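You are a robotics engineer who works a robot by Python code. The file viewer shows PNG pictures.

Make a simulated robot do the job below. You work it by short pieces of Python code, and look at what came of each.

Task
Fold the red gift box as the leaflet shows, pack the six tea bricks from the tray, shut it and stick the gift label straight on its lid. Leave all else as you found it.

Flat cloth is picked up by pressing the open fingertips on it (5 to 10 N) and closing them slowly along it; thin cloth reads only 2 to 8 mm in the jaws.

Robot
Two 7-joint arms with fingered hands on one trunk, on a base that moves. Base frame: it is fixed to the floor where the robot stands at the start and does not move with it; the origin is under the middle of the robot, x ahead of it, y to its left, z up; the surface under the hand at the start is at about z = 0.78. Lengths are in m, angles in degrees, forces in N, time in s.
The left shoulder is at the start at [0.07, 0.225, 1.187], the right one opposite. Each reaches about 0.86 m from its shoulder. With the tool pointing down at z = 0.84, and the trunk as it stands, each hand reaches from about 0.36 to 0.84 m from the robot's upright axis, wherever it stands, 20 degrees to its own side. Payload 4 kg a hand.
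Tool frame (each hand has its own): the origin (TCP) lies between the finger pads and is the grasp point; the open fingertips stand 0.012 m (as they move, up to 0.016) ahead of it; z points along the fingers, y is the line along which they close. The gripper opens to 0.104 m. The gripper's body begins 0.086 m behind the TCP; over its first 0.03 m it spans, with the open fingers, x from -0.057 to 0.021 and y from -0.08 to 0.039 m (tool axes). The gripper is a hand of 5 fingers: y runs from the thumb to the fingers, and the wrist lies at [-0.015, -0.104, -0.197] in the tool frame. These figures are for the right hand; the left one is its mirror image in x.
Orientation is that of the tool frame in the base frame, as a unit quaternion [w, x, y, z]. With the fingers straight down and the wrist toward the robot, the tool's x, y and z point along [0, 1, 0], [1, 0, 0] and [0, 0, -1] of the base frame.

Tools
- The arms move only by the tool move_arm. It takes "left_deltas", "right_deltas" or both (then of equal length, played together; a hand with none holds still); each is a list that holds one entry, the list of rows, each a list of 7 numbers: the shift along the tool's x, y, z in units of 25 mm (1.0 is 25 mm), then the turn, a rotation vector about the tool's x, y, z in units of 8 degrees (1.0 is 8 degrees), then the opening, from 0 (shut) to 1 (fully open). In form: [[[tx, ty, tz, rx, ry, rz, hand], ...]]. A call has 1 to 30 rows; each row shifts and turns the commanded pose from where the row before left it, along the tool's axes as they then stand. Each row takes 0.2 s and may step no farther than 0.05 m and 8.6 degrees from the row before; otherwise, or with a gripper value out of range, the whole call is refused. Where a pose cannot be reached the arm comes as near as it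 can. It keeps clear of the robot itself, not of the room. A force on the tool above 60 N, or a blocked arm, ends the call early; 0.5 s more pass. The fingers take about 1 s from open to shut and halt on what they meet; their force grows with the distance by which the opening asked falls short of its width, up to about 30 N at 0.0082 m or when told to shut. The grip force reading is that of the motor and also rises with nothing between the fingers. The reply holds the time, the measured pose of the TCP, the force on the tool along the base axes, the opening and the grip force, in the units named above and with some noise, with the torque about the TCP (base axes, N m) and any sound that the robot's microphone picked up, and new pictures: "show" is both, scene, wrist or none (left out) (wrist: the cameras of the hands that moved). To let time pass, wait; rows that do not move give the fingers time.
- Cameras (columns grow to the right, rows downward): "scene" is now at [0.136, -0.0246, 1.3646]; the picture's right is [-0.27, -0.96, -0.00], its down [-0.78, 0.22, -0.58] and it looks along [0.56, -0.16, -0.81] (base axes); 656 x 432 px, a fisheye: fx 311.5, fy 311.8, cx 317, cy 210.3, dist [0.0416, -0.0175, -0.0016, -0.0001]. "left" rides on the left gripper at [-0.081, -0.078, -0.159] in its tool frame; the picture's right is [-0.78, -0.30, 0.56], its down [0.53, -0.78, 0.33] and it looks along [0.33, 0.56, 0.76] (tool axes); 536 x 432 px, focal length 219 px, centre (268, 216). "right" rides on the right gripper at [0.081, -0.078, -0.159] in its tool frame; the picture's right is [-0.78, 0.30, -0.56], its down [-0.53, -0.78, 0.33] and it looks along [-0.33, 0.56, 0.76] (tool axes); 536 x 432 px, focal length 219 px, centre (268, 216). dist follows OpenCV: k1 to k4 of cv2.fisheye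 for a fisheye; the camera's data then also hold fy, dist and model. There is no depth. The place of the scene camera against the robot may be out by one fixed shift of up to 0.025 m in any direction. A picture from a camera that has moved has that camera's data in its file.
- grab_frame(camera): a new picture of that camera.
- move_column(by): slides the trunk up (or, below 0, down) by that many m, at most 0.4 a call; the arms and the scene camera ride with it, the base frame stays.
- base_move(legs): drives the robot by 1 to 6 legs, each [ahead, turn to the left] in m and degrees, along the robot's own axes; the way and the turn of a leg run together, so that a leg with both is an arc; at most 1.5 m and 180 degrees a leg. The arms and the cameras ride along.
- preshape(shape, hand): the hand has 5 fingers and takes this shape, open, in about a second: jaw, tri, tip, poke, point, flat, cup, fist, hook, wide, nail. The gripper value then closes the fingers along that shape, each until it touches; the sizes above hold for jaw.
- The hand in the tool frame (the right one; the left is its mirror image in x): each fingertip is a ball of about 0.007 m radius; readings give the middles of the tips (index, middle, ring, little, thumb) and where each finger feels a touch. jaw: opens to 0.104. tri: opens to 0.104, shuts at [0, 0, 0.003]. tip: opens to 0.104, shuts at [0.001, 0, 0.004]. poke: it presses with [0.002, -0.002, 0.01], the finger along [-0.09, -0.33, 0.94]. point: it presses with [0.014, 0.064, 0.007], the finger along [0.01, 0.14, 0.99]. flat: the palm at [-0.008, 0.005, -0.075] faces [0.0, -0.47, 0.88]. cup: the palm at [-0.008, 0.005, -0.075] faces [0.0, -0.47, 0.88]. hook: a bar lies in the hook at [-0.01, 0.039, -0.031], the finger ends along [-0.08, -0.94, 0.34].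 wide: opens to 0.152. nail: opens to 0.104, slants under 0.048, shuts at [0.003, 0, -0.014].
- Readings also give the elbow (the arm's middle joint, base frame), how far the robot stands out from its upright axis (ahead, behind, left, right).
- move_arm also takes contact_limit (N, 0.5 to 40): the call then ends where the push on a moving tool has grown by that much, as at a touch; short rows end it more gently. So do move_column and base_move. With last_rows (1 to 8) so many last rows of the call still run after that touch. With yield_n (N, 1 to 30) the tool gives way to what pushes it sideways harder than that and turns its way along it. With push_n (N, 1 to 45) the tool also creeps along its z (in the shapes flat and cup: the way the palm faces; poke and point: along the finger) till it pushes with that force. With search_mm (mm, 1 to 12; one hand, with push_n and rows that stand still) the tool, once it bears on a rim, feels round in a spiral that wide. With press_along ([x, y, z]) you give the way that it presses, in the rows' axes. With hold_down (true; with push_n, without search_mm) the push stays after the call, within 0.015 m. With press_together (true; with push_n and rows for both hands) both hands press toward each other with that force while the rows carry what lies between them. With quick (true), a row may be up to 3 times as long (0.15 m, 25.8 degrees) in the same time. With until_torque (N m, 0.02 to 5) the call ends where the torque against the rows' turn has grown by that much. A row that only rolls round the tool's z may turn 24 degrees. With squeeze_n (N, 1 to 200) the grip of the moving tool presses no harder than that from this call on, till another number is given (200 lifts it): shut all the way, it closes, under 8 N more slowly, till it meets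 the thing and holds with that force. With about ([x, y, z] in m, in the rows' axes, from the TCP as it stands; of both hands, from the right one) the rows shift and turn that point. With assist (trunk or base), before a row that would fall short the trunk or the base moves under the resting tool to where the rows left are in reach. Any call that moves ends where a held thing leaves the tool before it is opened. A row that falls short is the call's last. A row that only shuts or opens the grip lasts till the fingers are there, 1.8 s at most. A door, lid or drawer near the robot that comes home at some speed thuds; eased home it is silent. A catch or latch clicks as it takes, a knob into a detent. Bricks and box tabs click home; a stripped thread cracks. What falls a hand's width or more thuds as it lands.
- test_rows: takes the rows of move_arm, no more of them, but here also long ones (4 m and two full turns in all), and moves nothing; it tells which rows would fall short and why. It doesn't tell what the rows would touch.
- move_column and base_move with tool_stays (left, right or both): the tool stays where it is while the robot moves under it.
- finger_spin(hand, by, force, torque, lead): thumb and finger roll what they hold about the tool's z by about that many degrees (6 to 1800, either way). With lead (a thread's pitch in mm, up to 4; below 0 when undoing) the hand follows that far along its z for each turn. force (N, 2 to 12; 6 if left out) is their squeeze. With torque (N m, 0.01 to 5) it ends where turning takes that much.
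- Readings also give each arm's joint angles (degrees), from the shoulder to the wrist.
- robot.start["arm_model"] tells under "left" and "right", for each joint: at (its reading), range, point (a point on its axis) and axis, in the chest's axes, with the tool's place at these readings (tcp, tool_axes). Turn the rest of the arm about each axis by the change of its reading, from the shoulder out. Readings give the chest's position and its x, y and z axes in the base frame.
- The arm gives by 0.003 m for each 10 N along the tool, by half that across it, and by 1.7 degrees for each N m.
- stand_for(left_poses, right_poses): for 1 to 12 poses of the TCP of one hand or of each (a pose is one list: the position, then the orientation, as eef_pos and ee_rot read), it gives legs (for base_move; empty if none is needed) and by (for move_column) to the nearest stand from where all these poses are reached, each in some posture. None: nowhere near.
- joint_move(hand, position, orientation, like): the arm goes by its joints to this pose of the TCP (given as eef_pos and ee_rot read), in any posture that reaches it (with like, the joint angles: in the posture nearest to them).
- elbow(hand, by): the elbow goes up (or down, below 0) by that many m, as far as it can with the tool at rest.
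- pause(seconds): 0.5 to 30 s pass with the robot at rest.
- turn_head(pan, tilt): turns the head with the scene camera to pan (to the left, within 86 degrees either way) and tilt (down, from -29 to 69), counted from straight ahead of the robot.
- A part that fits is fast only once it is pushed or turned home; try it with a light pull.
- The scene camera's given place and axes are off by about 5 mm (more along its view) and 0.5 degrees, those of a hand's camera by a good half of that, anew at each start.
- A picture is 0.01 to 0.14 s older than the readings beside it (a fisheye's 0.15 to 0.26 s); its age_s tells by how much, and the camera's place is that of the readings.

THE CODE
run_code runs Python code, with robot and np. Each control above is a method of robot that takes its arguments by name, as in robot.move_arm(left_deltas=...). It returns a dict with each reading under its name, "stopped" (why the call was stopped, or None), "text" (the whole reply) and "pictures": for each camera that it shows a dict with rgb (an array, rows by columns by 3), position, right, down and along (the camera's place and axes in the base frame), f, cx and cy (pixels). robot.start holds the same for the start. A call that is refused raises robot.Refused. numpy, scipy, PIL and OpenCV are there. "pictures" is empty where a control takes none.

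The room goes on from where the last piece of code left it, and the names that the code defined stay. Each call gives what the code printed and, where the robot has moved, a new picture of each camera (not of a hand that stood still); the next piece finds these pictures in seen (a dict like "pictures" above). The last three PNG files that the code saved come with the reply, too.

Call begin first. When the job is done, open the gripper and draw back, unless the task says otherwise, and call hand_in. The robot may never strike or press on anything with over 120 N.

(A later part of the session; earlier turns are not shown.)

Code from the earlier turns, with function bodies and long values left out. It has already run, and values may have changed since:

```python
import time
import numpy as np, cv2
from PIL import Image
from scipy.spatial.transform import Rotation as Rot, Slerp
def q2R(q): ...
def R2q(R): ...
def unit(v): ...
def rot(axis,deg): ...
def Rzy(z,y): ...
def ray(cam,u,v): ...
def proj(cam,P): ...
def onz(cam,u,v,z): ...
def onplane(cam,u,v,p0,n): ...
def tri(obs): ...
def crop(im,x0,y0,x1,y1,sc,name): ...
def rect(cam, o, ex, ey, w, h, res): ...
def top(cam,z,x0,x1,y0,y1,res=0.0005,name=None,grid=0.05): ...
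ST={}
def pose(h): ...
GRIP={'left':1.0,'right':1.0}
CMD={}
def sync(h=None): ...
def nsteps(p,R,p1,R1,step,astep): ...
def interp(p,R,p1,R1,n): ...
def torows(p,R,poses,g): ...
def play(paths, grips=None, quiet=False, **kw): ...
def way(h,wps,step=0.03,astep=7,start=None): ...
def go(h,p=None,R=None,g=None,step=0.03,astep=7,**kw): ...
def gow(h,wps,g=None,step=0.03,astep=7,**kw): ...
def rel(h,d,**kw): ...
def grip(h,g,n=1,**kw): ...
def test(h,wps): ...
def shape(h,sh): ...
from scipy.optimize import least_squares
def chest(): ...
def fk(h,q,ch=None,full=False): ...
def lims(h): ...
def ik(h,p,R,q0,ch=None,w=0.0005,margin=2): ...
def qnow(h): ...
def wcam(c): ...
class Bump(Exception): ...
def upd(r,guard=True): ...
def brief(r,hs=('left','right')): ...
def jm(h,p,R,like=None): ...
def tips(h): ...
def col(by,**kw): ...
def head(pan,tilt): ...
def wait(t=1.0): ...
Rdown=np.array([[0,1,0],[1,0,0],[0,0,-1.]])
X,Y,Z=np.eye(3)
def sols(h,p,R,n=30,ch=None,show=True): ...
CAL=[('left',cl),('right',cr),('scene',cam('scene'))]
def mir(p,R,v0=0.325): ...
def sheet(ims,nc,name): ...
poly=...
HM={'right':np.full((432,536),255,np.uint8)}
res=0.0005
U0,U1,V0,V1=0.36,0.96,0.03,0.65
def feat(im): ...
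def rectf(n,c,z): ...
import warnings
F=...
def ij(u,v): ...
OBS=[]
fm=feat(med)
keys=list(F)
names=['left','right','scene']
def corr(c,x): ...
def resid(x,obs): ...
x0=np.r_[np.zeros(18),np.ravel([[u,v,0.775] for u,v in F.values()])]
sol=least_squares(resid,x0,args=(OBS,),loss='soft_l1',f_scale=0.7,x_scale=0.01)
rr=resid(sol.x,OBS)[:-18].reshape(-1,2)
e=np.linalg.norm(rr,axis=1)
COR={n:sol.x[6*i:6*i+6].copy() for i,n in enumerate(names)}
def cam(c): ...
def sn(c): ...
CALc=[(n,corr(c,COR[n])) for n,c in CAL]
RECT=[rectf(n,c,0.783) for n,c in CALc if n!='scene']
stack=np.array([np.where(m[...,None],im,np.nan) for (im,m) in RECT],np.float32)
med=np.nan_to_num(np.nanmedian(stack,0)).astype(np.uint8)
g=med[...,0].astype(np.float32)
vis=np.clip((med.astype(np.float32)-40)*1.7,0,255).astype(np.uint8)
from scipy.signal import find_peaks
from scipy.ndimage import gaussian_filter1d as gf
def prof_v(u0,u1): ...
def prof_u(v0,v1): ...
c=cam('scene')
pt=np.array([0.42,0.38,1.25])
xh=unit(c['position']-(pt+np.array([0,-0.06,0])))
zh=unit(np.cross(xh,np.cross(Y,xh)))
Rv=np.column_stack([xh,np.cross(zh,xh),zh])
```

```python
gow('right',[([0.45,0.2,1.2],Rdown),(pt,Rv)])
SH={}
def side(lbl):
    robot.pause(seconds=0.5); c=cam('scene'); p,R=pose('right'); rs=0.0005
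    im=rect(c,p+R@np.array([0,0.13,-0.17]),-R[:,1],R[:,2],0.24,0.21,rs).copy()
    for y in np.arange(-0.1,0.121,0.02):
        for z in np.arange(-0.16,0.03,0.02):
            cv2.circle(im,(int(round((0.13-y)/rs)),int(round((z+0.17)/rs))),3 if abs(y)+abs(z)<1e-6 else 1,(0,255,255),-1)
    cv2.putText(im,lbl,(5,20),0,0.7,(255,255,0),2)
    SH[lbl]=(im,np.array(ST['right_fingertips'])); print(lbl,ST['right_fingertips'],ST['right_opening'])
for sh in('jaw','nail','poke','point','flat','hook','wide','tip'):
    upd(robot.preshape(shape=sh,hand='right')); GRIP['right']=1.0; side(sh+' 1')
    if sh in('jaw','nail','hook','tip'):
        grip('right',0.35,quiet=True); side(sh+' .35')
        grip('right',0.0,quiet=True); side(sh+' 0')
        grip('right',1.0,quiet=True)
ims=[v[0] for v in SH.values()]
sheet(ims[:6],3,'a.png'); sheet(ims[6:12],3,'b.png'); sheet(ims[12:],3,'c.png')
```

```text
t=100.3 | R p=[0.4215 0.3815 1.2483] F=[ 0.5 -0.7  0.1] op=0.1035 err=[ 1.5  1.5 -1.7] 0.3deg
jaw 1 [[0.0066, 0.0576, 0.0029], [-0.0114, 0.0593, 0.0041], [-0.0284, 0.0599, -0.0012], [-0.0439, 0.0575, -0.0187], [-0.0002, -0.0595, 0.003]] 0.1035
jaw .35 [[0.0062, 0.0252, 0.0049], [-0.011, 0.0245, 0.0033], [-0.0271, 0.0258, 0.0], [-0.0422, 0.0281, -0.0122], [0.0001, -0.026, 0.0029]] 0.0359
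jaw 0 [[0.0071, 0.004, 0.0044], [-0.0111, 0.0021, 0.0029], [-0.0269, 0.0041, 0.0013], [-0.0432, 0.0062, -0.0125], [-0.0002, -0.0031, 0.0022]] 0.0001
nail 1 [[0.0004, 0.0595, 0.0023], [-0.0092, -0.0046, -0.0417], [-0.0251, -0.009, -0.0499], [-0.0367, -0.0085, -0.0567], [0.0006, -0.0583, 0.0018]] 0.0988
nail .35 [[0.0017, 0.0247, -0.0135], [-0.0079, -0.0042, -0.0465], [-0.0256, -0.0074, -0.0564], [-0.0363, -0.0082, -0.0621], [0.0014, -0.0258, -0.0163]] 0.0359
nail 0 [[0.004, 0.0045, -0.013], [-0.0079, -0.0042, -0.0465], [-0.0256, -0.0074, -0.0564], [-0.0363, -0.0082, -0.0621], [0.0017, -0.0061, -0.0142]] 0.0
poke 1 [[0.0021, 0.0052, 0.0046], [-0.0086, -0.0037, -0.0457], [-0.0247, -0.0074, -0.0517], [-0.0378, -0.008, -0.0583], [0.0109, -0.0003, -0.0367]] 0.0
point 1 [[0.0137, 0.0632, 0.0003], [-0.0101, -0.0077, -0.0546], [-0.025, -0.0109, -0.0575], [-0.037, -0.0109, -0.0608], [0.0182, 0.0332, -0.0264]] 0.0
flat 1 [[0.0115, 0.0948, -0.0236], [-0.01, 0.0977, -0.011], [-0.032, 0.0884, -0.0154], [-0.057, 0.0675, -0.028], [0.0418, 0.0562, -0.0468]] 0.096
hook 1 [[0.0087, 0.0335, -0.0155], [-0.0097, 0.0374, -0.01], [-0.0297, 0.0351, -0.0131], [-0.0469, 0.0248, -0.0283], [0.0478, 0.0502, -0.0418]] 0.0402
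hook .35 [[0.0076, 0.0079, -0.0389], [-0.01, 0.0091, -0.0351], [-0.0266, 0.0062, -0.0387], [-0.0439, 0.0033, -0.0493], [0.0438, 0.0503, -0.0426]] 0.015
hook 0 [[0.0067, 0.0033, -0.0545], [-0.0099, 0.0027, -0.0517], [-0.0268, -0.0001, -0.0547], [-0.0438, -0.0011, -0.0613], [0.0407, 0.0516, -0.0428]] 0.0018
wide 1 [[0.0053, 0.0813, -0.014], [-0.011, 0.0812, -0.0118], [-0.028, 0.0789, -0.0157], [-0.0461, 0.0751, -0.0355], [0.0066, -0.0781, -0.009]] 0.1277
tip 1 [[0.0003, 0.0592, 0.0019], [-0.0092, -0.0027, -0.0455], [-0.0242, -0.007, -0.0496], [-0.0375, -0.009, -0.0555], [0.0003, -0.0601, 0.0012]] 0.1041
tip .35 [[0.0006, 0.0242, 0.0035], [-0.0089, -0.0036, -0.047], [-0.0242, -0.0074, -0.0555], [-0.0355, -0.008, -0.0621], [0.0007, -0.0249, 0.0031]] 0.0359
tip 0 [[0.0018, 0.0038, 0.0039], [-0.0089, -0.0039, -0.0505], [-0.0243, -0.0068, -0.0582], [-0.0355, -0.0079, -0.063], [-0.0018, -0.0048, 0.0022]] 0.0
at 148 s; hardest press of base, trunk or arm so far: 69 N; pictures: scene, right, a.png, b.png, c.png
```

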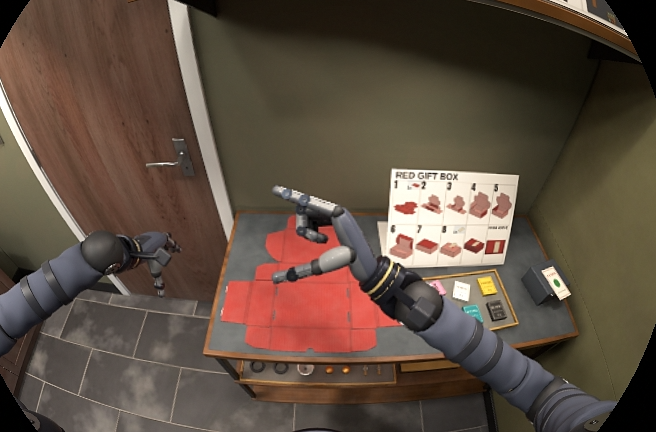

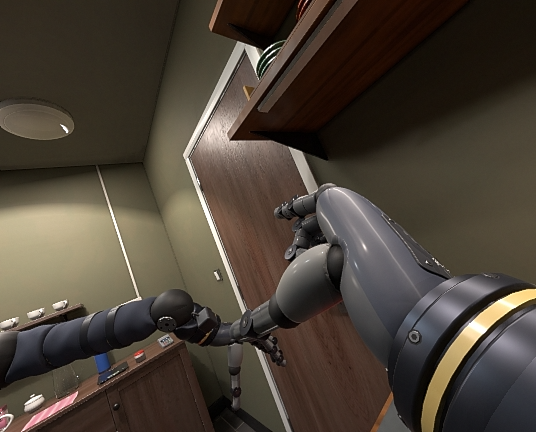

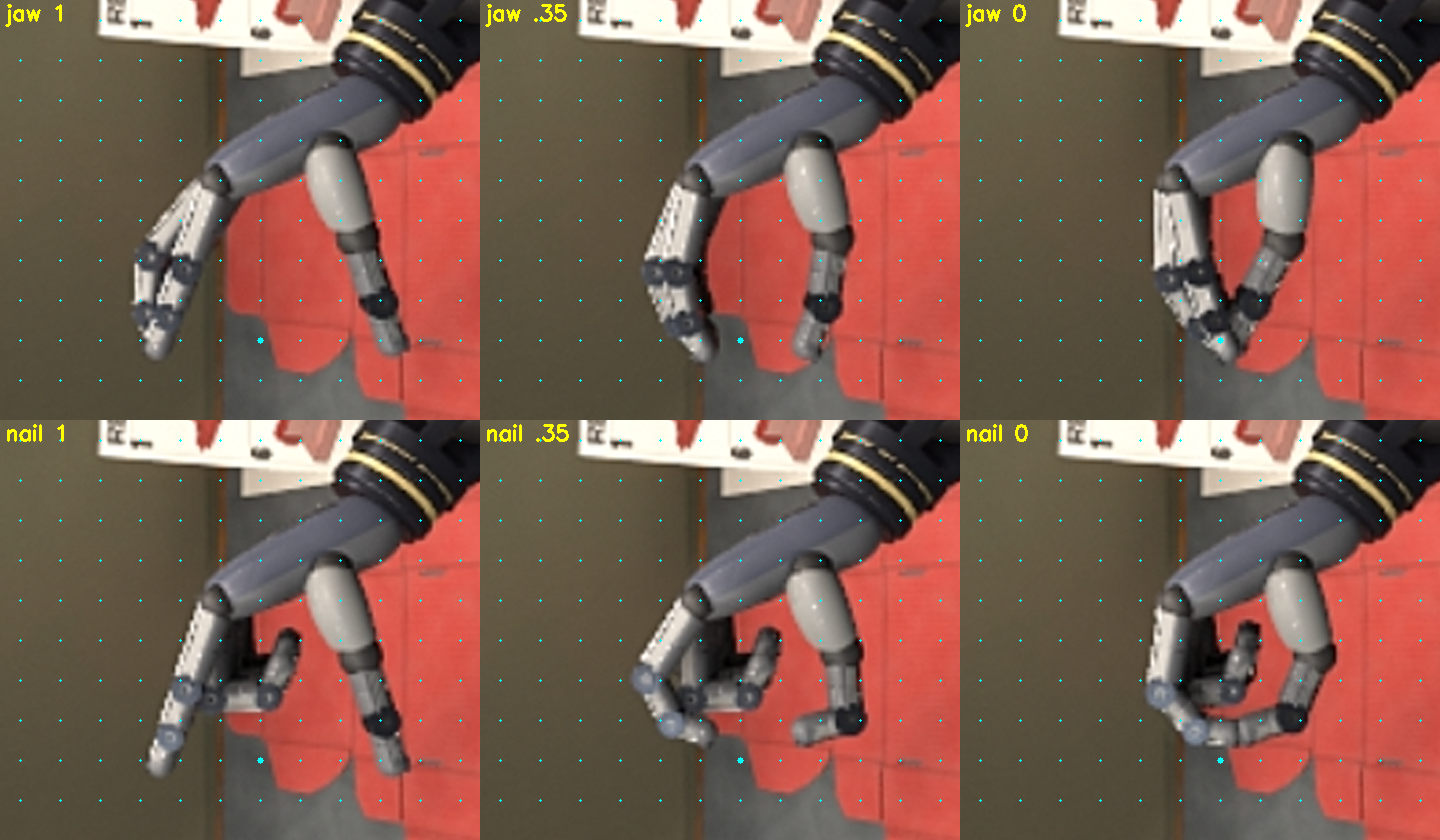

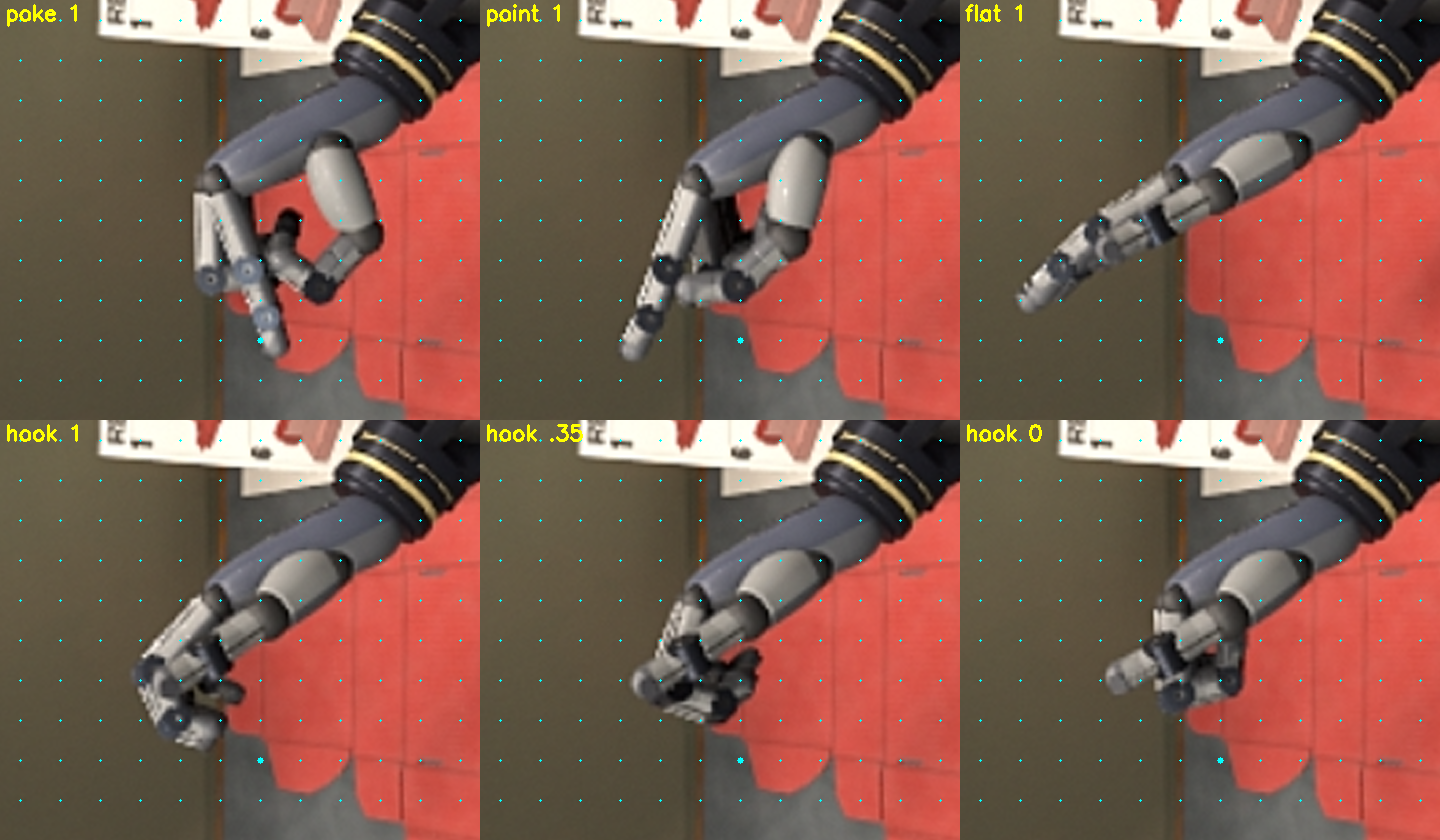

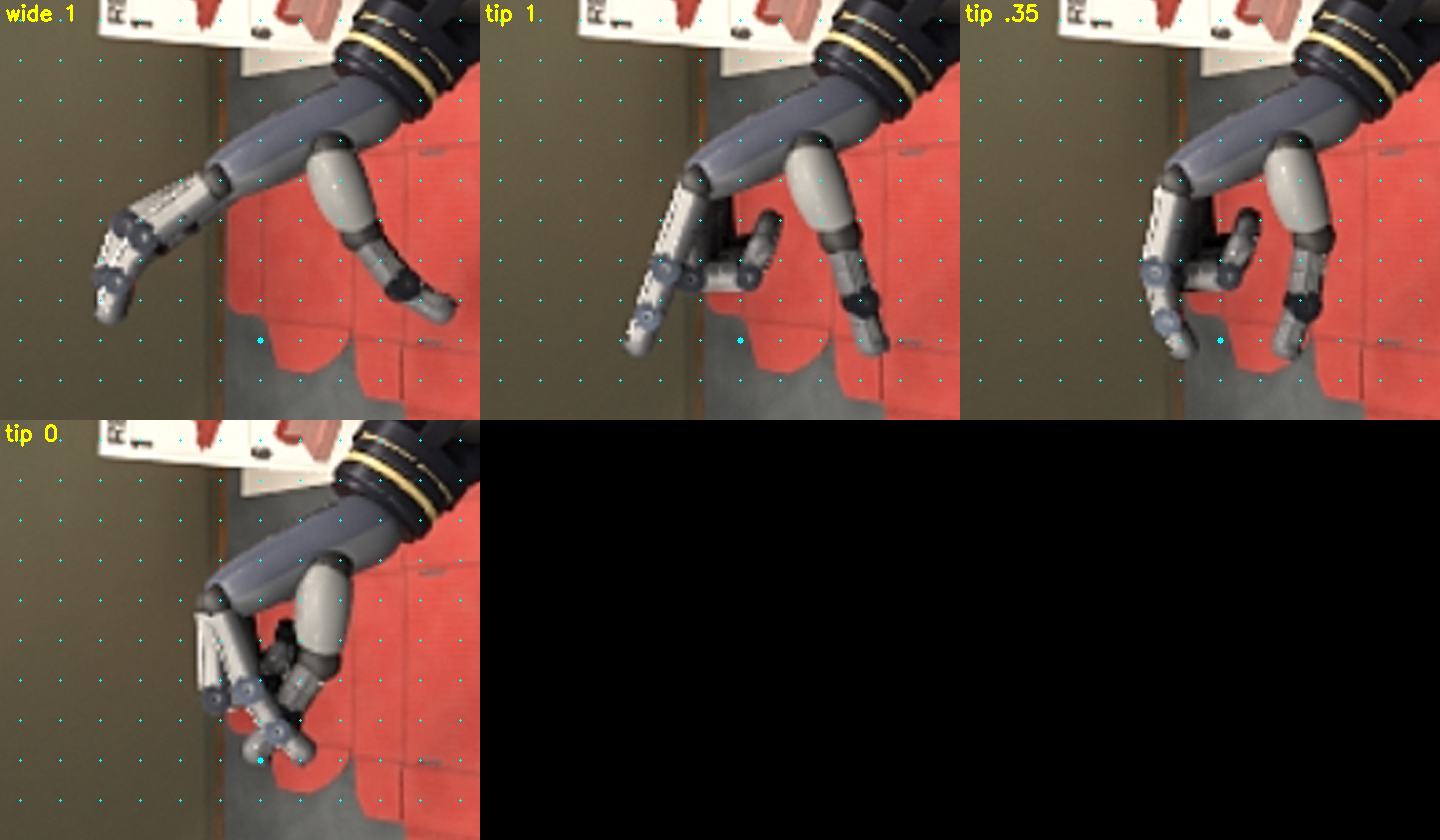

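```python
shape('right','jaw')
gow('right',[([0.45,0.2,1.2],Rdown),([0.5,0.25,1.0],Rdown)])
head(0,55)
col(-0.08)
RhR=rot(Z,45)@Rdown
go('right',[0.556,0.344,0.81],RhR); print(qnow('right'))
r=go('right',[0.556,0.344,0.785],step=0.002,contact_limit=2.5)
print(tips('right'))
r=grip('right',1.0,n=8,push_n=5)
print(tips('right')); print(r['text'])
```

```text
t=150.5 | R p=[0.4212 0.3804 1.2491] F=[0.2 0.3 0.3] op=0.0941 err=[ 1.2  0.4 -0.9] 0.3deg
t=155.4 | R p=[0.5023 0.2521 0.9982] F=[-0.1  1.1  0.6] op=0.0977 err=[ 2.3  2.1 -1.8] 0.3deg
t=158.2 | L p=[0.4998 0.6593 0.9402] F=[-0.1  0.1  0.1] op=0.1040 err=[0. 0. 0.] 0.0deg | R p=[0.5025 0.252  0.9189] F=[-0.1 -0.1 -0.3] op=0.0977 err=[0. 0. 0.] 0.0deg
t=160.3 | R p=[0.556  0.342  0.8102] F=[ 0.5 -0.1  0. ] op=0.0977 err=[-0.  -2.   0.2] 0.5deg
[ 60.   21.1 -94.6  79.7  43.2 -37.3  32.8]
t=163.0 STOP: stopped in row 11 (right hand): the force on the tool changed by as much as was asked; the commanded pose now lies on the row's line, as far along as the tool got | R p=[0.5564 0.3428 0.7942] F=[ 0.2  0.4 -0.1] op=0.0977 err=[ 0.4 -1.2  9.2] 0.5deg
   > right_touch: [-, [-0.0072, 0.0629, 0.0122], -, -, -]
[[0.5942 0.3879 0.7911]
 [0.6057 0.3766 0.7899]
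 [0.6172 0.3651 0.7933]
 [0.6268 0.3521 0.814 ]
 [0.5134 0.3002 0.7925]]
t=164.8 | R p=[0.5547 0.343  0.7932] F=[-0.  -0.6  5.6] op=0.0978 err=[-1.7  0.2 -1. ] 0.6deg
   > right_touch: [-, [-0.0084, 0.0617, 0.0106], -, -, -]
[[0.5926 0.3881 0.7907]
 [0.6041 0.3768 0.7896]
 [0.6155 0.3652 0.793 ]
 [0.6249 0.3521 0.8137]
 [0.5117 0.3004 0.7908]]
t: 164.8
left_eef_pos: [0.6479, 0.5127, 0.9392]
left_ee_rot: [0.0, 0.79, 0.613, 0.001]
left_force: [0.2, 0.2, -1.3]
left_mean force: [-0.14, -0.22, 0.26]
left_torque: [-0.03, 0.02, 0.01]
left_opening: 0.104
left_grip_force: 0.0
left_shape: jaw
left_fingertips: [[-0.0056, 0.058, 0.0033], [0.0112, 0.0587, 0.0041], [0.0276, 0.0608, -0.0006], [0.0431, 0.0574, -0.0193], [0.0008, -0.0597, 0.002]]
left_joint angles: [31.3, 69.6, -48.0, 115.8, 40.9, -57.4, 48.4]
left_elbow: [0.3544, 0.7895, 1.1724]
right_eef_pos: [0.6229, 0.1932, 0.7932]
right_ee_rot: [0.008, 0.498, 0.867, 0.005]
right_force: [-0.2, -0.6, 5.6]
right_mean force: [-0.01, -0.82, 4.02]
right_torque: [0.14, -0.34, -0.1]
right_opening: 0.0978
right_grip_force: 0.0
right_shape: jaw
right_fingertips: [[0.0054, 0.0586, 0.0034], [-0.0107, 0.0588, 0.0047], [-0.027, 0.0588, 0.0014], [-0.0431, 0.0566, -0.0192], [0.0, -0.0606, 0.0014]]
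right_touch: [-, [-0.0084, 0.0617, 0.0106], -, -, -]
right_joint angles: [58.7, 19.9, -95.7, 76.7, 41.2, -34.4, 34.1]
right_elbow: [0.3399, -0.0788, 1.1098]
right joints allow a turn about the tool's z of: [110.0, -10.0]
trunk travel left (down, up): [-0.772, 0.168]
robot x, y, heading: [0.0811, 0.3107, -13.6]
stands out: [0.632, 0.27, 0.605, 0.389]
chest position: [0.0851, 0.311, 1.2766]
chest axes: [[0.9719, -0.2355, 0.0005], [0.2355, 0.9719, 0.0001], [-0.0005, 0.0, 1.0]]
head pan, tilt: [0.0, 55.0]
hardest press of base, trunk or arm so far: 69 N
stops so far: 4
at 165 s; hardest press of base, trunk or arm so far: 69 N; pictures: scene, right, left
```

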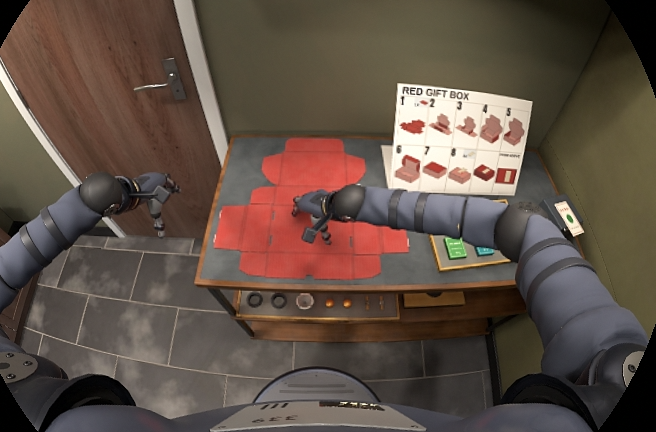

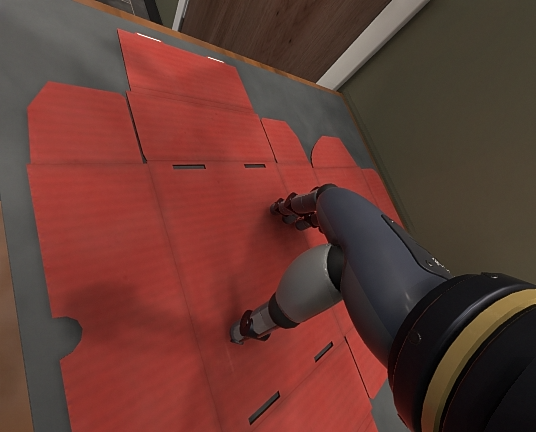

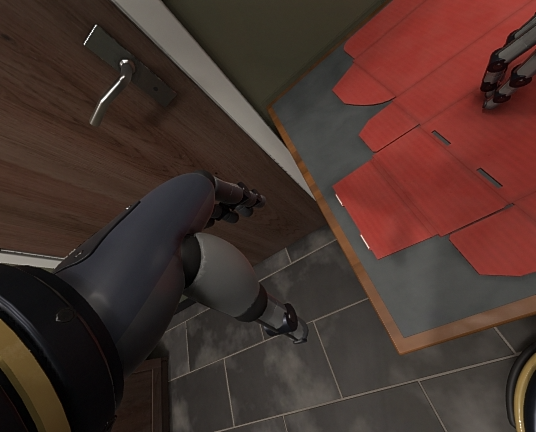

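```python
helpers5=r'''
ZB=0.7825; A=0.0715; B=0.108; H=0.068
BOX=dict(u=0.556,v=0.3437,yaw=-0.75,front=0,back=0,lid=0,flap=0,wingL=0,wingR=0,earFL=0,earFR=0,earBL=0,earBR=0,sideL=0,sideR=0,innL=0,innR=0)
def T(R=np.eye(3),t=(0,0,0)):
    M=np.eye(4); M[:3,:3]=R; M[:3,3]=t; return M
def hinge(p,d,ang):
    # child frame: x outward from hinge, y along hinge, z inside face; fold lifts x toward z
    d=np.array(d,float); return T(np.column_stack([d,np.cross(Z,d),Z])@rot(Y,-ang),p)
def frames(b):
    F={}; F['base']=T(rot(Z,b['yaw']),(b['u'],b['v'],b.get('z',ZB)))
    F['front']=F['base']@hinge((-A,0,0),-X,b['front']); F['back']=F['base']@hinge((A,0,0),X,b['back'])
    F['lid']=F['back']@hinge((H,0,0),X,b['lid']); F['flap']=F['lid']@hinge((0.140,0,0),X,b['flap'])
    for s,n in((1,'L'),(-1,'R')):
        F['wing'+n]=F['lid']@hinge((0,s*0.0965,0),s*Y,b['wing'+n])
        F['earB'+n]=F['back']@hinge((0,s*0.1045,0),s*Y,b['earB'+n])
        F['earF'+n]=F['front']@hinge((0,-s*0.105,0),-s*Y,b['earF'+n])
        F['side'+n]=F['base']@hinge((0,s*B,0),s*Y,b['side'+n])
        k=b.get('strip'+n,b['inn'+n]/2)
        F['strip'+n]=F['side'+n]@hinge((0.0675,0,0),X,k)
        F['inn'+n]=F['strip'+n]@hinge((0.008,0,0),X,b['inn'+n]-k)
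    return F
def rc(x0,x1,w): return [(x0,-w),(x1,-w),(x1,w),(x0,w)]
def fl(p,s): return [(x,s*y) for x,y in p]
EAR=[(0,0.002),(0.067,0.002),(0.067,0.049),(0.043,0.062),(0,0.065)]
WING=[(0,0.002),(0.012,0.005),(0.026,0.016),(0.045,0.039),(0.06,0.063),(0.06,0.113),(0,0.133)]
POLY=dict(base=rc(-A,A,B),front=[(0,-.105),(H,-.105),(H,-.01),(H-.01,0),(H,.01),(H,.105),(0,.105)],back=rc(0,H,0.1045),lid=rc(0,0.14,0.0965),
  flap=[(0,-.093),(.047,-.093),(.058,-.088),(.063,-.078),(.063,.078),(.058,.088),(.047,.093),(0,.093)],
  wingL=fl(WING,-1),wingR=fl(WING,1),earBL=fl(EAR,-1),earBR=fl(EAR,1),earFL=fl(EAR,1),earFR=fl(EAR,-1),
  sideL=rc(0,.0675,.073),sideR=rc(0,.0675,.073),stripL=rc(0,.008,.069),stripR=rc(0,.008,.069),
  innL=[(0,-.069),(.0655,-.066),(.0655,.066),(0,.069)],innR=[(0,-.069),(.0655,-.066),(.0655,.066),(0,.069)])
def polys(b):
    F=frames(b); out={}
    for k,p in POLY.items():
        P=np.array([(x,y,0,1) for x,y in p]); out[k]=(P@F[k].T)[:,:3]
    for i,(sa,sb) in enumerate(((1,1),(1,-1),(-1,1),(-1,-1))):
        P=np.array([(sa*0.038+x,sb*0.102+y,0,1) for x,y in rc(-.015,.015,.002)]); out['slot%d'%i]=(P@F['base'].T)[:,:3]
    return out
def bp(a,b_,z=0,box=None):
    return (frames(box or BOX)['base']@np.array([a,b_,z,1.]))[:3]
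def fp(k,x,y,z=0,box=None):
    return (frames(box or BOX)[k]@np.array([x,y,z,1.]))[:3]
def bR(box=None): return rot(Z,(box or BOX)['yaw'])
def overlay(c,b=None,name=None,sc=None,roi=None,pts=None,only=None,W=1100,both=False,gain=1.0):
    b=b or BOX; PL=polys(b)
    if roi is None:
        uv=proj(c,np.vstack([v for k,v in PL.items()])); uv=uv[np.isfinite(uv).all(1)]; h,w=c['rgb'].shape[:2]
        roi=(int(max(0,uv[:,0].min()-20)),int(max(0,uv[:,1].min()-20)),int(min(w,uv[:,0].max()+20)),int(min(h,uv[:,1].max()+20)))
    x0,y0,x1,y1=roi; sc=sc or min(W/(x1-x0),W/(y1-y0))
    im=cv2.resize(np.clip(c['rgb'][y0:y1,x0:x1]*gain,0,255).astype(np.uint8),None,fx=sc,fy=sc,interpolation=cv2.INTER_CUBIC); raw=im.copy()
    f=lambda uv:((uv-[x0,y0]+0.5)*sc-0.5)
    for k,P in PL.items():
        if only is not None and not k.startswith(tuple(only)): continue
        for p,q in zip(P,np.roll(P,-1,0)):
            uv=f(proj(c,p+(q-p)*np.linspace(0,1,8)[:,None]))
            if np.isfinite(uv).all() and np.abs(uv).max()<1e4: cv2.polylines(im,[np.round(uv*8).astype(np.int32)],False,(0,255,255),1,cv2.LINE_AA,3)
    if pts is not None:
        for uv in f(proj(c,pts)):
            if np.isfinite(uv).all(): cv2.drawMarker(im,tuple(int(x) for x in uv),(255,255,0),cv2.MARKER_CROSS,11,1)
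    if both: im=np.hstack([raw,im])
    if name: Image.fromarray(im).save(name)
    print('roi',roi,'sc %.3f'%sc)
    return im
'''
open('/workdir/helpers5.py','w').write(helpers5)
exec(helpers5)
r=grip('right',1.0,n=6,push_n=9)
p0=CMD['right'][0].copy()
r=go('right',p0+np.array([-0.02,0.04,0]),step=0.005,push_n=9)
BOX['u']-=0.02; BOX['v']+=0.04
overlay(cam('right'),name='a.png');overlay(cam('left'),name='b.png');
```

```text
t=168.2 | R p=[0.5549 0.3429 0.7931] F=[-0.3 -1.   9.7] op=0.0965 err=[ 0.2 -0.1 -0.1] 0.4deg
   > right_touch: [-, [-0.0077, 0.0617, 0.0122], -, -, [0.0009, -0.0586, 0.0093]]
t=170.6 | R p=[0.5388 0.3828 0.7916] F=[ 1.7 -3.1  9. ] op=0.0952 err=[ 3.9 -0.1 -1.5] 0.4deg
   > right_touch: [-, [-0.0082, 0.0617, 0.011], -, -, [0.0018, -0.0602, 0.0089]]
roi (0, 6, 434, 432) sc 2.535
roi (295, 0, 536, 331) sc 3.323
at 171 s; hardest press of base, trunk or arm so far: 69 N; pictures: scene, right, a.png, b.png
```

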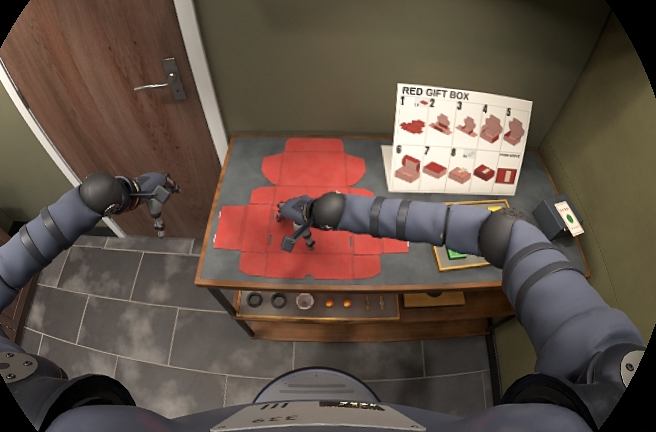

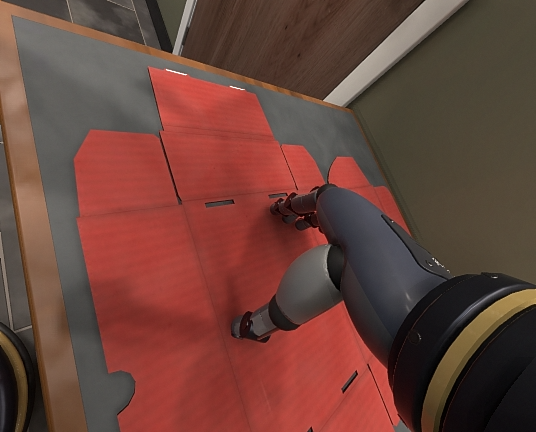

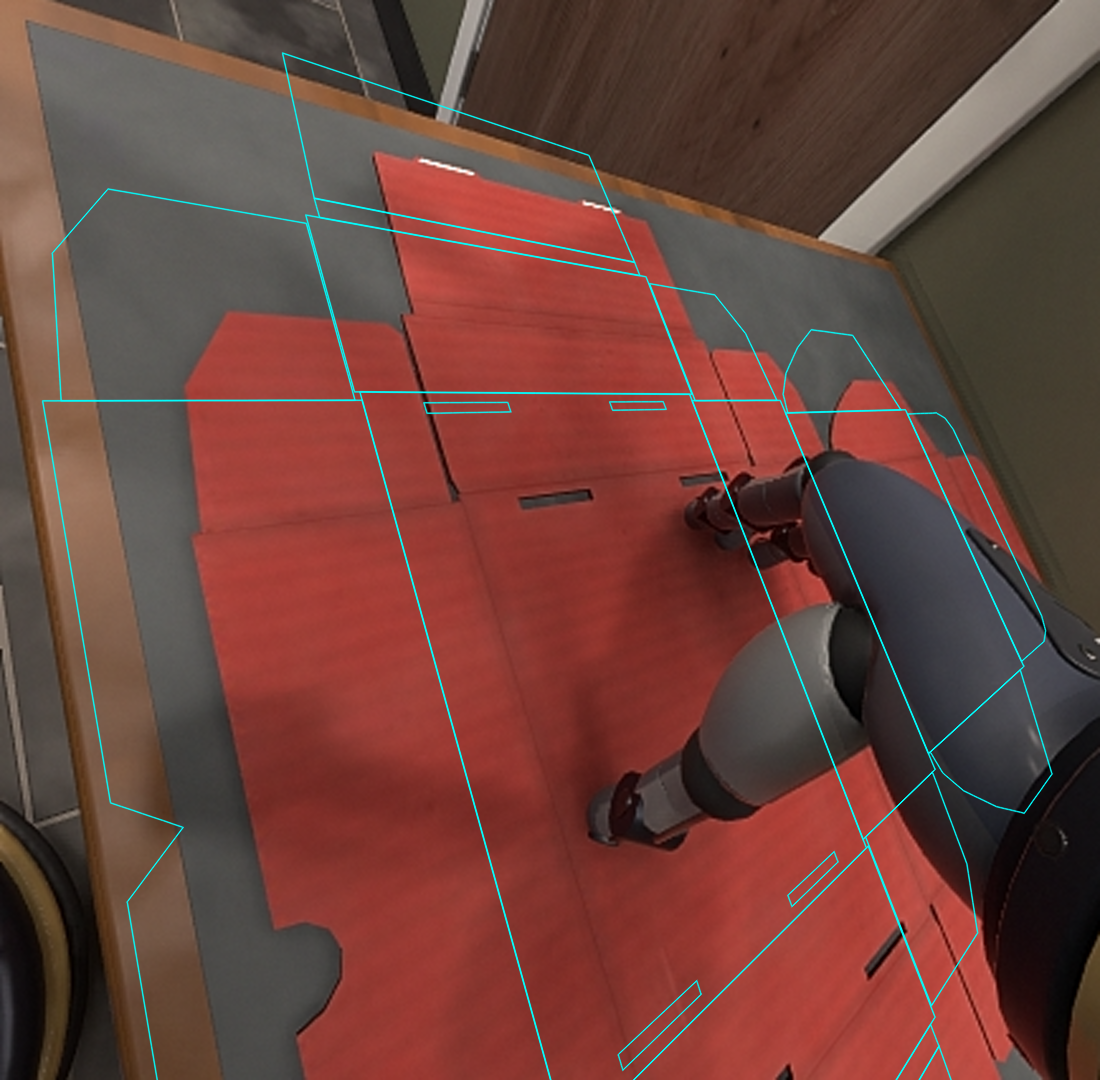

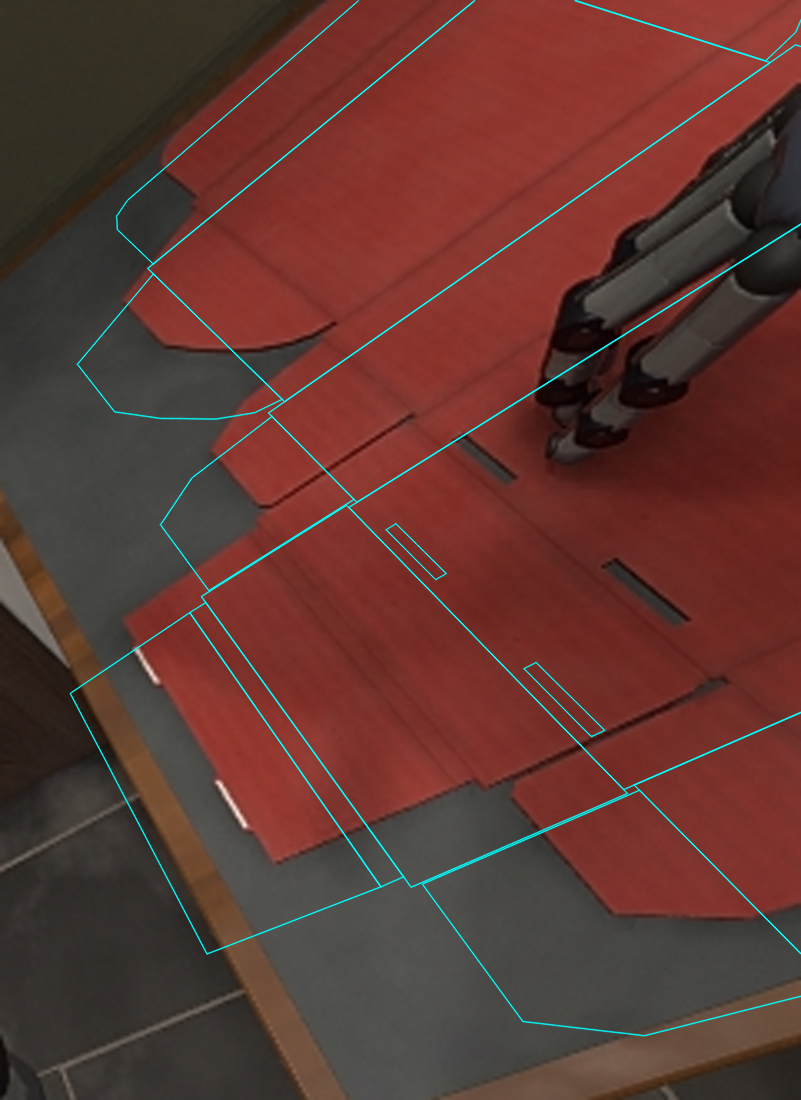

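```python
BOX['u']+=0.02; BOX['v']-=0.04
rel('right',[0,0,0.07])
shape('right','flat'); wait(0.5); print(ST['right_fingertips'])
def Rflat(yaw,slope,roll=0):
    # fingers point along yaw, sloping down by slope degrees, palm down
    return rot(Z,yaw)@rot(Y,slope)@rot(X,roll)@rot(Y,-28)@Rdown
def at(P,R,loc): return (np.array(P,float)-R@np.array(loc),R)
mid=np.array(ST['right_fingertips'][1])
R=Rflat(30,20)
go('right',*at([0.565,0.344,0.83],R,mid)); print(qnow('right')); print(tips('right'))
r=go('right',*at([0.565,0.344,0.78],R,mid),step=0.004,contact_limit=3)
r=grip('right',1.0,n=6,push_n=7,press_along=[float(x) for x in R.T@-Z]); print(tips('right'))
p0=CMD['right'][0].copy()
r=go('right',p0+np.array([-0.015,0.03,0]),step=0.005,push_n=7,press_along=[float(x) for x in R.T@-Z]); print(tips('right'))
overlay(cam('left'),name='b.png');
```

```text
t=174.5 | R p=[0.5363 0.3828 0.858 ] F=[0.5 0.3 0. ] op=0.1039 err=[-2.5 -0.  -3.6] 1.4deg
t=175.4 | R p=[0.5364 0.3828 0.858 ] F=[-0.1  0.2  0. ] op=0.0000 err=[-2.4  0.  -3.6] 1.5deg
t=175.9 | L p=[0.4998 0.6583 0.94  ] F=[ 0.7 -0.3 -0.2] op=0.1040 err=[-0.  -1.  -0.2] 0.1deg | R p=[0.5365 0.3829 0.8579] F=[ 0.6 -0.  -0.1] op=0.0000 err=[-2.3  0.1 -3.7] 1.5deg
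[[0.0119, 0.0935, -0.0203], [-0.011, 0.1061, -0.0203], [-0.0335, 0.0964, -0.0244], [-0.0544, 0.0759, -0.0357], [0.0402, 0.0555, -0.0461]]
t=177.4 | R p=[0.4697 0.3011 0.7946] F=[ 1.  -0.2  0.3] op=0.0000 err=[-1.3 -1.3 -0.5] 1.1deg
[ 42.8  32.7 -88.3 102.    5.2 -49.4  64.5]
[[0.5417 0.3569 0.8261]
 [0.564  0.3434 0.8276]
 [0.5667 0.3189 0.8305]
 [0.5585 0.2899 0.8392]
 [0.4922 0.3607 0.8472]]
t=180.3 STOP: stopped in row 12 (right hand): the force on the tool changed by as much as was asked; the commanded pose now lies on the row's line, as far along as the tool got | R p=[0.4681 0.3034 0.756 ] F=[0.3 0.3 0.6] op=0.0000 err=[-2.9  0.9 10.9] 1.0deg
   > right_touch: [-, [-0.0094, 0.1062, -0.0142], -, -, -]
t=181.9 | R p=[0.4685 0.3031 0.7513] F=[ 0.1 -0.3  4.7] op=0.0957 err=[ 0.5 -0.3 -4.7] 0.7deg
   > right_touch: [-, [-0.0104, 0.1074, -0.0172], -, -, -]
[[0.541  0.3602 0.7893]
 [0.5636 0.3473 0.7881]
 [0.565  0.3211 0.7884]
 [0.5569 0.292  0.7968]
 [0.4902 0.3625 0.8045]]
t=183.8 | R p=[0.4554 0.3326 0.7511] F=[ 0.8 -3.   6.3] op=0.0957 err=[ 1.9 -0.4 -0.2] 0.8deg
   > right_touch: [-, [-0.0088, 0.1069, -0.0177], -, -, -]
[[0.5283 0.3887 0.7897]
 [0.5506 0.3754 0.787 ]
 [0.5529 0.3508 0.7899]
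 [0.5433 0.3203 0.7972]
 [0.4775 0.3916 0.8045]]
roi (311, 0, 536, 293) sc 3.754
at 184 s; hardest press of base, trunk or arm so far: 69 N; pictures: scene, right, b.png
```

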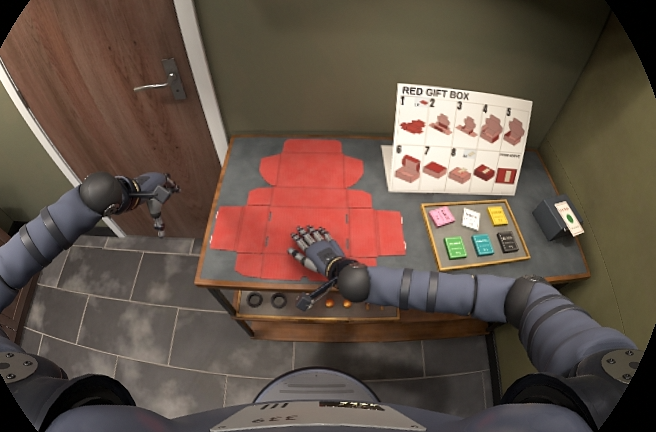

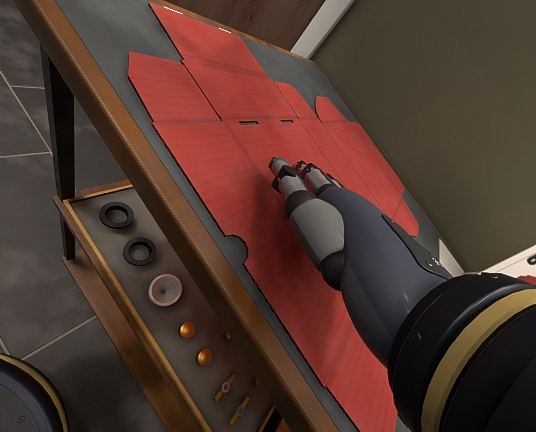

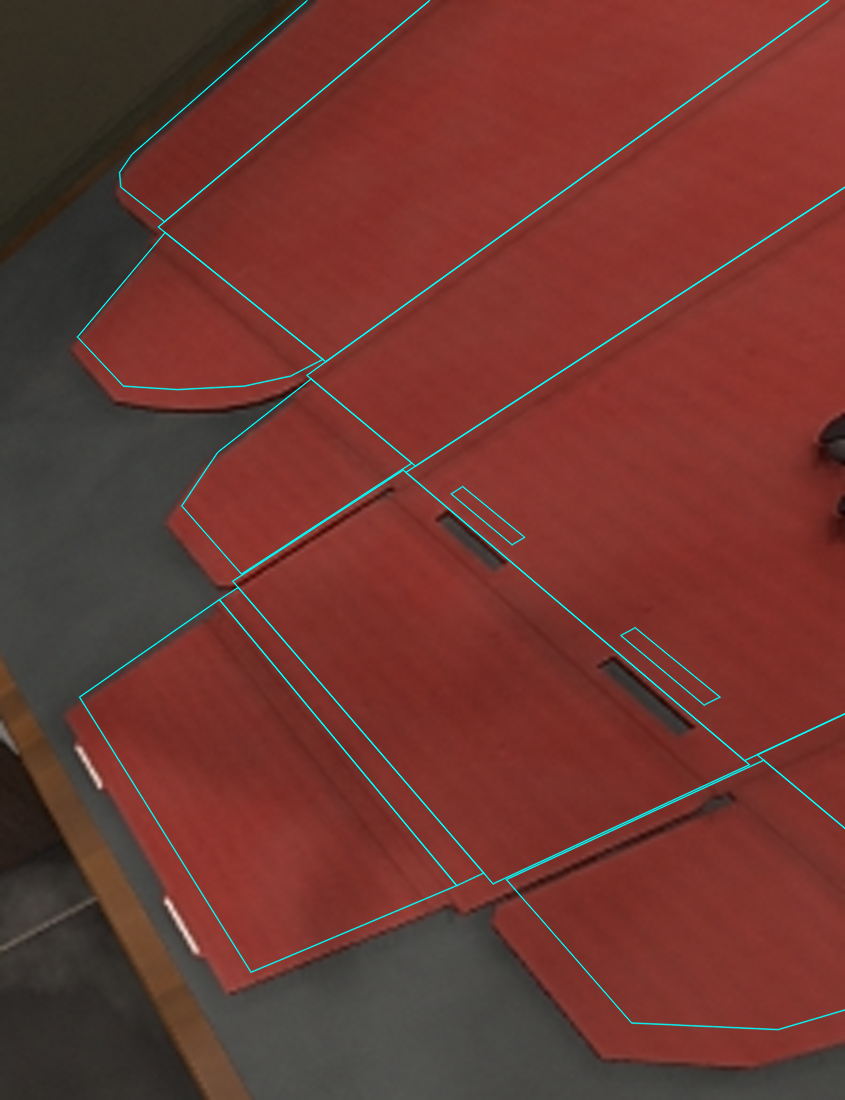

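```python
helpers6=r'''
from scipy.ndimage import map_coordinates, gaussian_filter
from matplotlib.path import Path as MPath
'''
try:
    exec(helpers6); print('mpl ok')
except Exception as e: print(e)
helpers6=r'''
from scipy.ndimage import map_coordinates, gaussian_filter
def inpoly(Q,poly,m=0.0):
    pl=np.array(poly,np.float32)*1000
    return np.array([cv2.pointPolygonTest(pl,(float(q[0]*1000),float(q[1]*1000)),True)>m*1000 for q in Q])
def samples(ds=0.008):
    S=[]
    for k,p in POLY.items():
        p=np.array(p)
        for a,b in zip(p,np.roll(p,-1,0)):
            L=np.linalg.norm(b-a); n=int(L/ds)
            for t in (np.arange(n)+0.5)/max(n,1): S.append((k,np.r_[a+(b-a)*t,0,1],np.r_[(b-a)/L,0,0]))
    return S
SAMP=samples(); SK=np.array([s_[0] for s_ in SAMP]); SP=np.array([s_[1] for s_ in SAMP]); SD=np.array([s_[2] for s_ in SAMP])
def sworld(b):
    F=frames(b); M=np.array([F[k] for k in SK]); return np.einsum('nij,nj->ni',M,SP)[:,:3],np.einsum('nij,nj->ni',M,SD)[:,:3]
def visible(c,b):
    F=frames(b); P,D=sworld(b); ok=np.ones(len(P),bool); C=c['position']
    for k in POLY:
        Mi=np.linalg.inv(F[k]); Pl=P@Mi[:3,:3].T+Mi[:3,3]; Cl=Mi[:3,:3]@C+Mi[:3,3]
        oth=SK!=k
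        t=Pl[:,2]/(Pl[:,2]-Cl[2]+1e-12); cand=oth&(t>0)&(t<1)&(np.abs(Pl[:,2])>0.002)&ok
        Q=Pl+(Cl-Pl)*t[:,None]; idx=np.where(cand)[0]
        if len(idx): ok[idx[inpoly(Q[idx],POLY[k],-0.003)]]=False
        cand=oth&(np.abs(Pl[:,2])<0.003)&ok; idx=np.where(cand)[0]
        if len(idx):
            near=inpoly(Pl[idx],POLY[k],-0.004); par=np.array([abs(F[SK[i]][:3,2]@F[k][:3,2])>0.93 for i in idx]); ok[idx[near&par]]=False
    return ok
def redmask(c):
    im=c['rgb'].astype(np.float32); return (im[...,0]>1.55*im[...,1])&(im[...,0]>1.55*im[...,2])&(im[...,1]<1.3*im[...,2]+6)&(im[...,0]>35)
def fit(cams,keys,b=None,rngs=(12,8,5,3,2),skip=(),verbose=True):
    b=dict(b or BOX); sc=np.array([0.001 if k in('u','v','z') else 1.0 for k in keys])
    pre=[]
    for c in cams:
        im=c['rgb'].astype(np.float32); pre.append((gaussian_filter(np.log(im[...,0]+8),0.6),gaussian_filter((im[...,0]-im[...,1])/(im[...,0]+im[...,1]+20),0.6),cv2.erode(redmask(c).astype(np.uint8),np.ones((2,2),np.uint8)).astype(np.float32)))
    for rg in rngs:
        P,D=sworld(b); M=[]
        for c,(ch1,ch2,rm) in zip(cams,pre):
            ok=visible(c,b)&~np.array([k.startswith(tuple(skip)) for k in SK]) if skip else visible(c,b)
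            uv=proj(c,P); tt=proj(c,P+D*0.001)-uv; h,w=ch1.shape
            ok&=np.isfinite(uv).all(1)&(uv[:,0]>3)&(uv[:,0]<w-4)&(uv[:,1]>3)&(uv[:,1]<h-4)
            idx=np.where(ok)[0]; n=np.column_stack([-tt[idx,1],tt[idx,0]]); n/=np.linalg.norm(n,axis=1,keepdims=True)+1e-9
            ss=np.arange(-rg-2,rg+2.01,0.25); Q=uv[idx,None]+n[:,None]*ss[None,:,None]; co=[Q[...,1],Q[...,0]]
            g1=np.gradient(map_coordinates(ch1,co,order=1,mode='nearest'),0.25,axis=1); g2=np.gradient(map_coordinates(ch2,co,order=1,mode='nearest'),0.25,axis=1)
            rr=map_coordinates(rm,co,order=1,mode='nearest'); rr=np.maximum(np.roll(rr,8,1),np.roll(rr,-8,1))>0.5
            G=np.minimum(np.abs(g1),0.15)*0.6+np.abs(g2)*2; G=G*rr*np.exp(-0.5*(ss/(rg*1.2))**2); G[:,:8]=0; G[:,-8:]=0
            j=G.argmax(1); good=G.max(1)>0.035
            M.append((c,idx[good],n[good],Q[np.arange(len(idx)),j][good]))
        x0=np.array([b[k] for k in keys],float)
        def f(x):
            bb=dict(b); bb.update(zip(keys,x0+x*sc)); P,_=sworld(bb)
            return np.concatenate([np.nan_to_num(((proj(c,P[i])-q)*n).sum(1)) for c,i,n,q in M if len(i)]+[x*0.02])
        s_=least_squares(f,np.zeros(len(keys)),loss='cauchy',f_scale=max(0.6,rg/4),max_nfev=12,diff_step=None)
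        b.update(zip(keys,[float(v) for v in x0+s_.x*sc]))
    e=np.abs(f(s_.x)[:-len(keys)])
    if verbose: print('fit',{k:round(b[k],4 if k in('u','v','z') else 1) for k in keys},'n',len(e),'med px %.2f'%np.median(e))
    return b
'''
open('/workdir/helpers6.py','w').write(helpers6)
exec(helpers6)
rel('right',[0,0,0.06]); 
go('right',[0.50,0.15,0.92],rot(Z,20)@Rdown)
shape('right','point'); shape('left','point')
cs=[cam(n) for n in('scene','left','right')]
BOX['v']+=0.008
t0=time.time(); BOX=fit(cs,['u','v','yaw']); print(time.time()-t0)
for c in cs: fit([c],['u','v','yaw'],rngs=(4,2))
overlay(cs[0],name='a.png');
print(ST['left_fingertips'],ST['right_fingertips'])
```

```text
No module named 'matplotlib'
t=184.7 | R p=[0.454  0.3316 0.807 ] F=[-0.2  0.4  0.3] op=0.0957 err=[-1.4 -1.  -4.1] 1.1deg
t=186.8 | R p=[0.5026 0.1501 0.9171] F=[-0.7  0.2 -0.1] op=0.0957 err=[ 2.6  0.1 -2.9] 1.3deg
t=187.7 | R p=[0.5027 0.1507 0.9171] F=[-1.1 -0.2  0. ] op=0.0000 err=[ 2.7  0.7 -2.9] 1.3deg
t=189.3 | L p=[0.4995 0.6581 0.9395] F=[-1.1 -0.3  1. ] op=0.0004 err=[-0.3 -1.2 -0.7] 0.0deg
fit {'u': 0.5498, 'v': 0.354, 'yaw': -1.3} n 474 med px 0.26
0.8658497333526611
fit {'u': 0.55, 'v': 0.3535, 'yaw': -1.4} n 211 med px 0.21
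fit {'u': 0.5497, 'v': 0.3546, 'yaw': -1.3} n 97 med px 0.25
fit {'u': 0.5497, 'v': 0.3529, 'yaw': -1.3} n 165 med px 0.51
roi (188, 118, 425, 302) sc 4.641
[[-0.0141, 0.064, -0.0014], [0.0101, -0.0083, -0.0558], [0.0253, -0.01, -0.0613], [0.0369, -0.0098, -0.0605], [-0.0187, 0.0322, -0.0257]] [[0.0145, 0.0616, 0.0], [-0.0098, -0.0073, -0.0573], [-0.0241, -0.0105, -0.0626], [-0.0369, -0.0093, -0.0661], [0.0183, 0.0316, -0.0269]]
at 189 s; hardest press of base, trunk or arm so far: 69 N; pictures: scene, right, left, a.png
```

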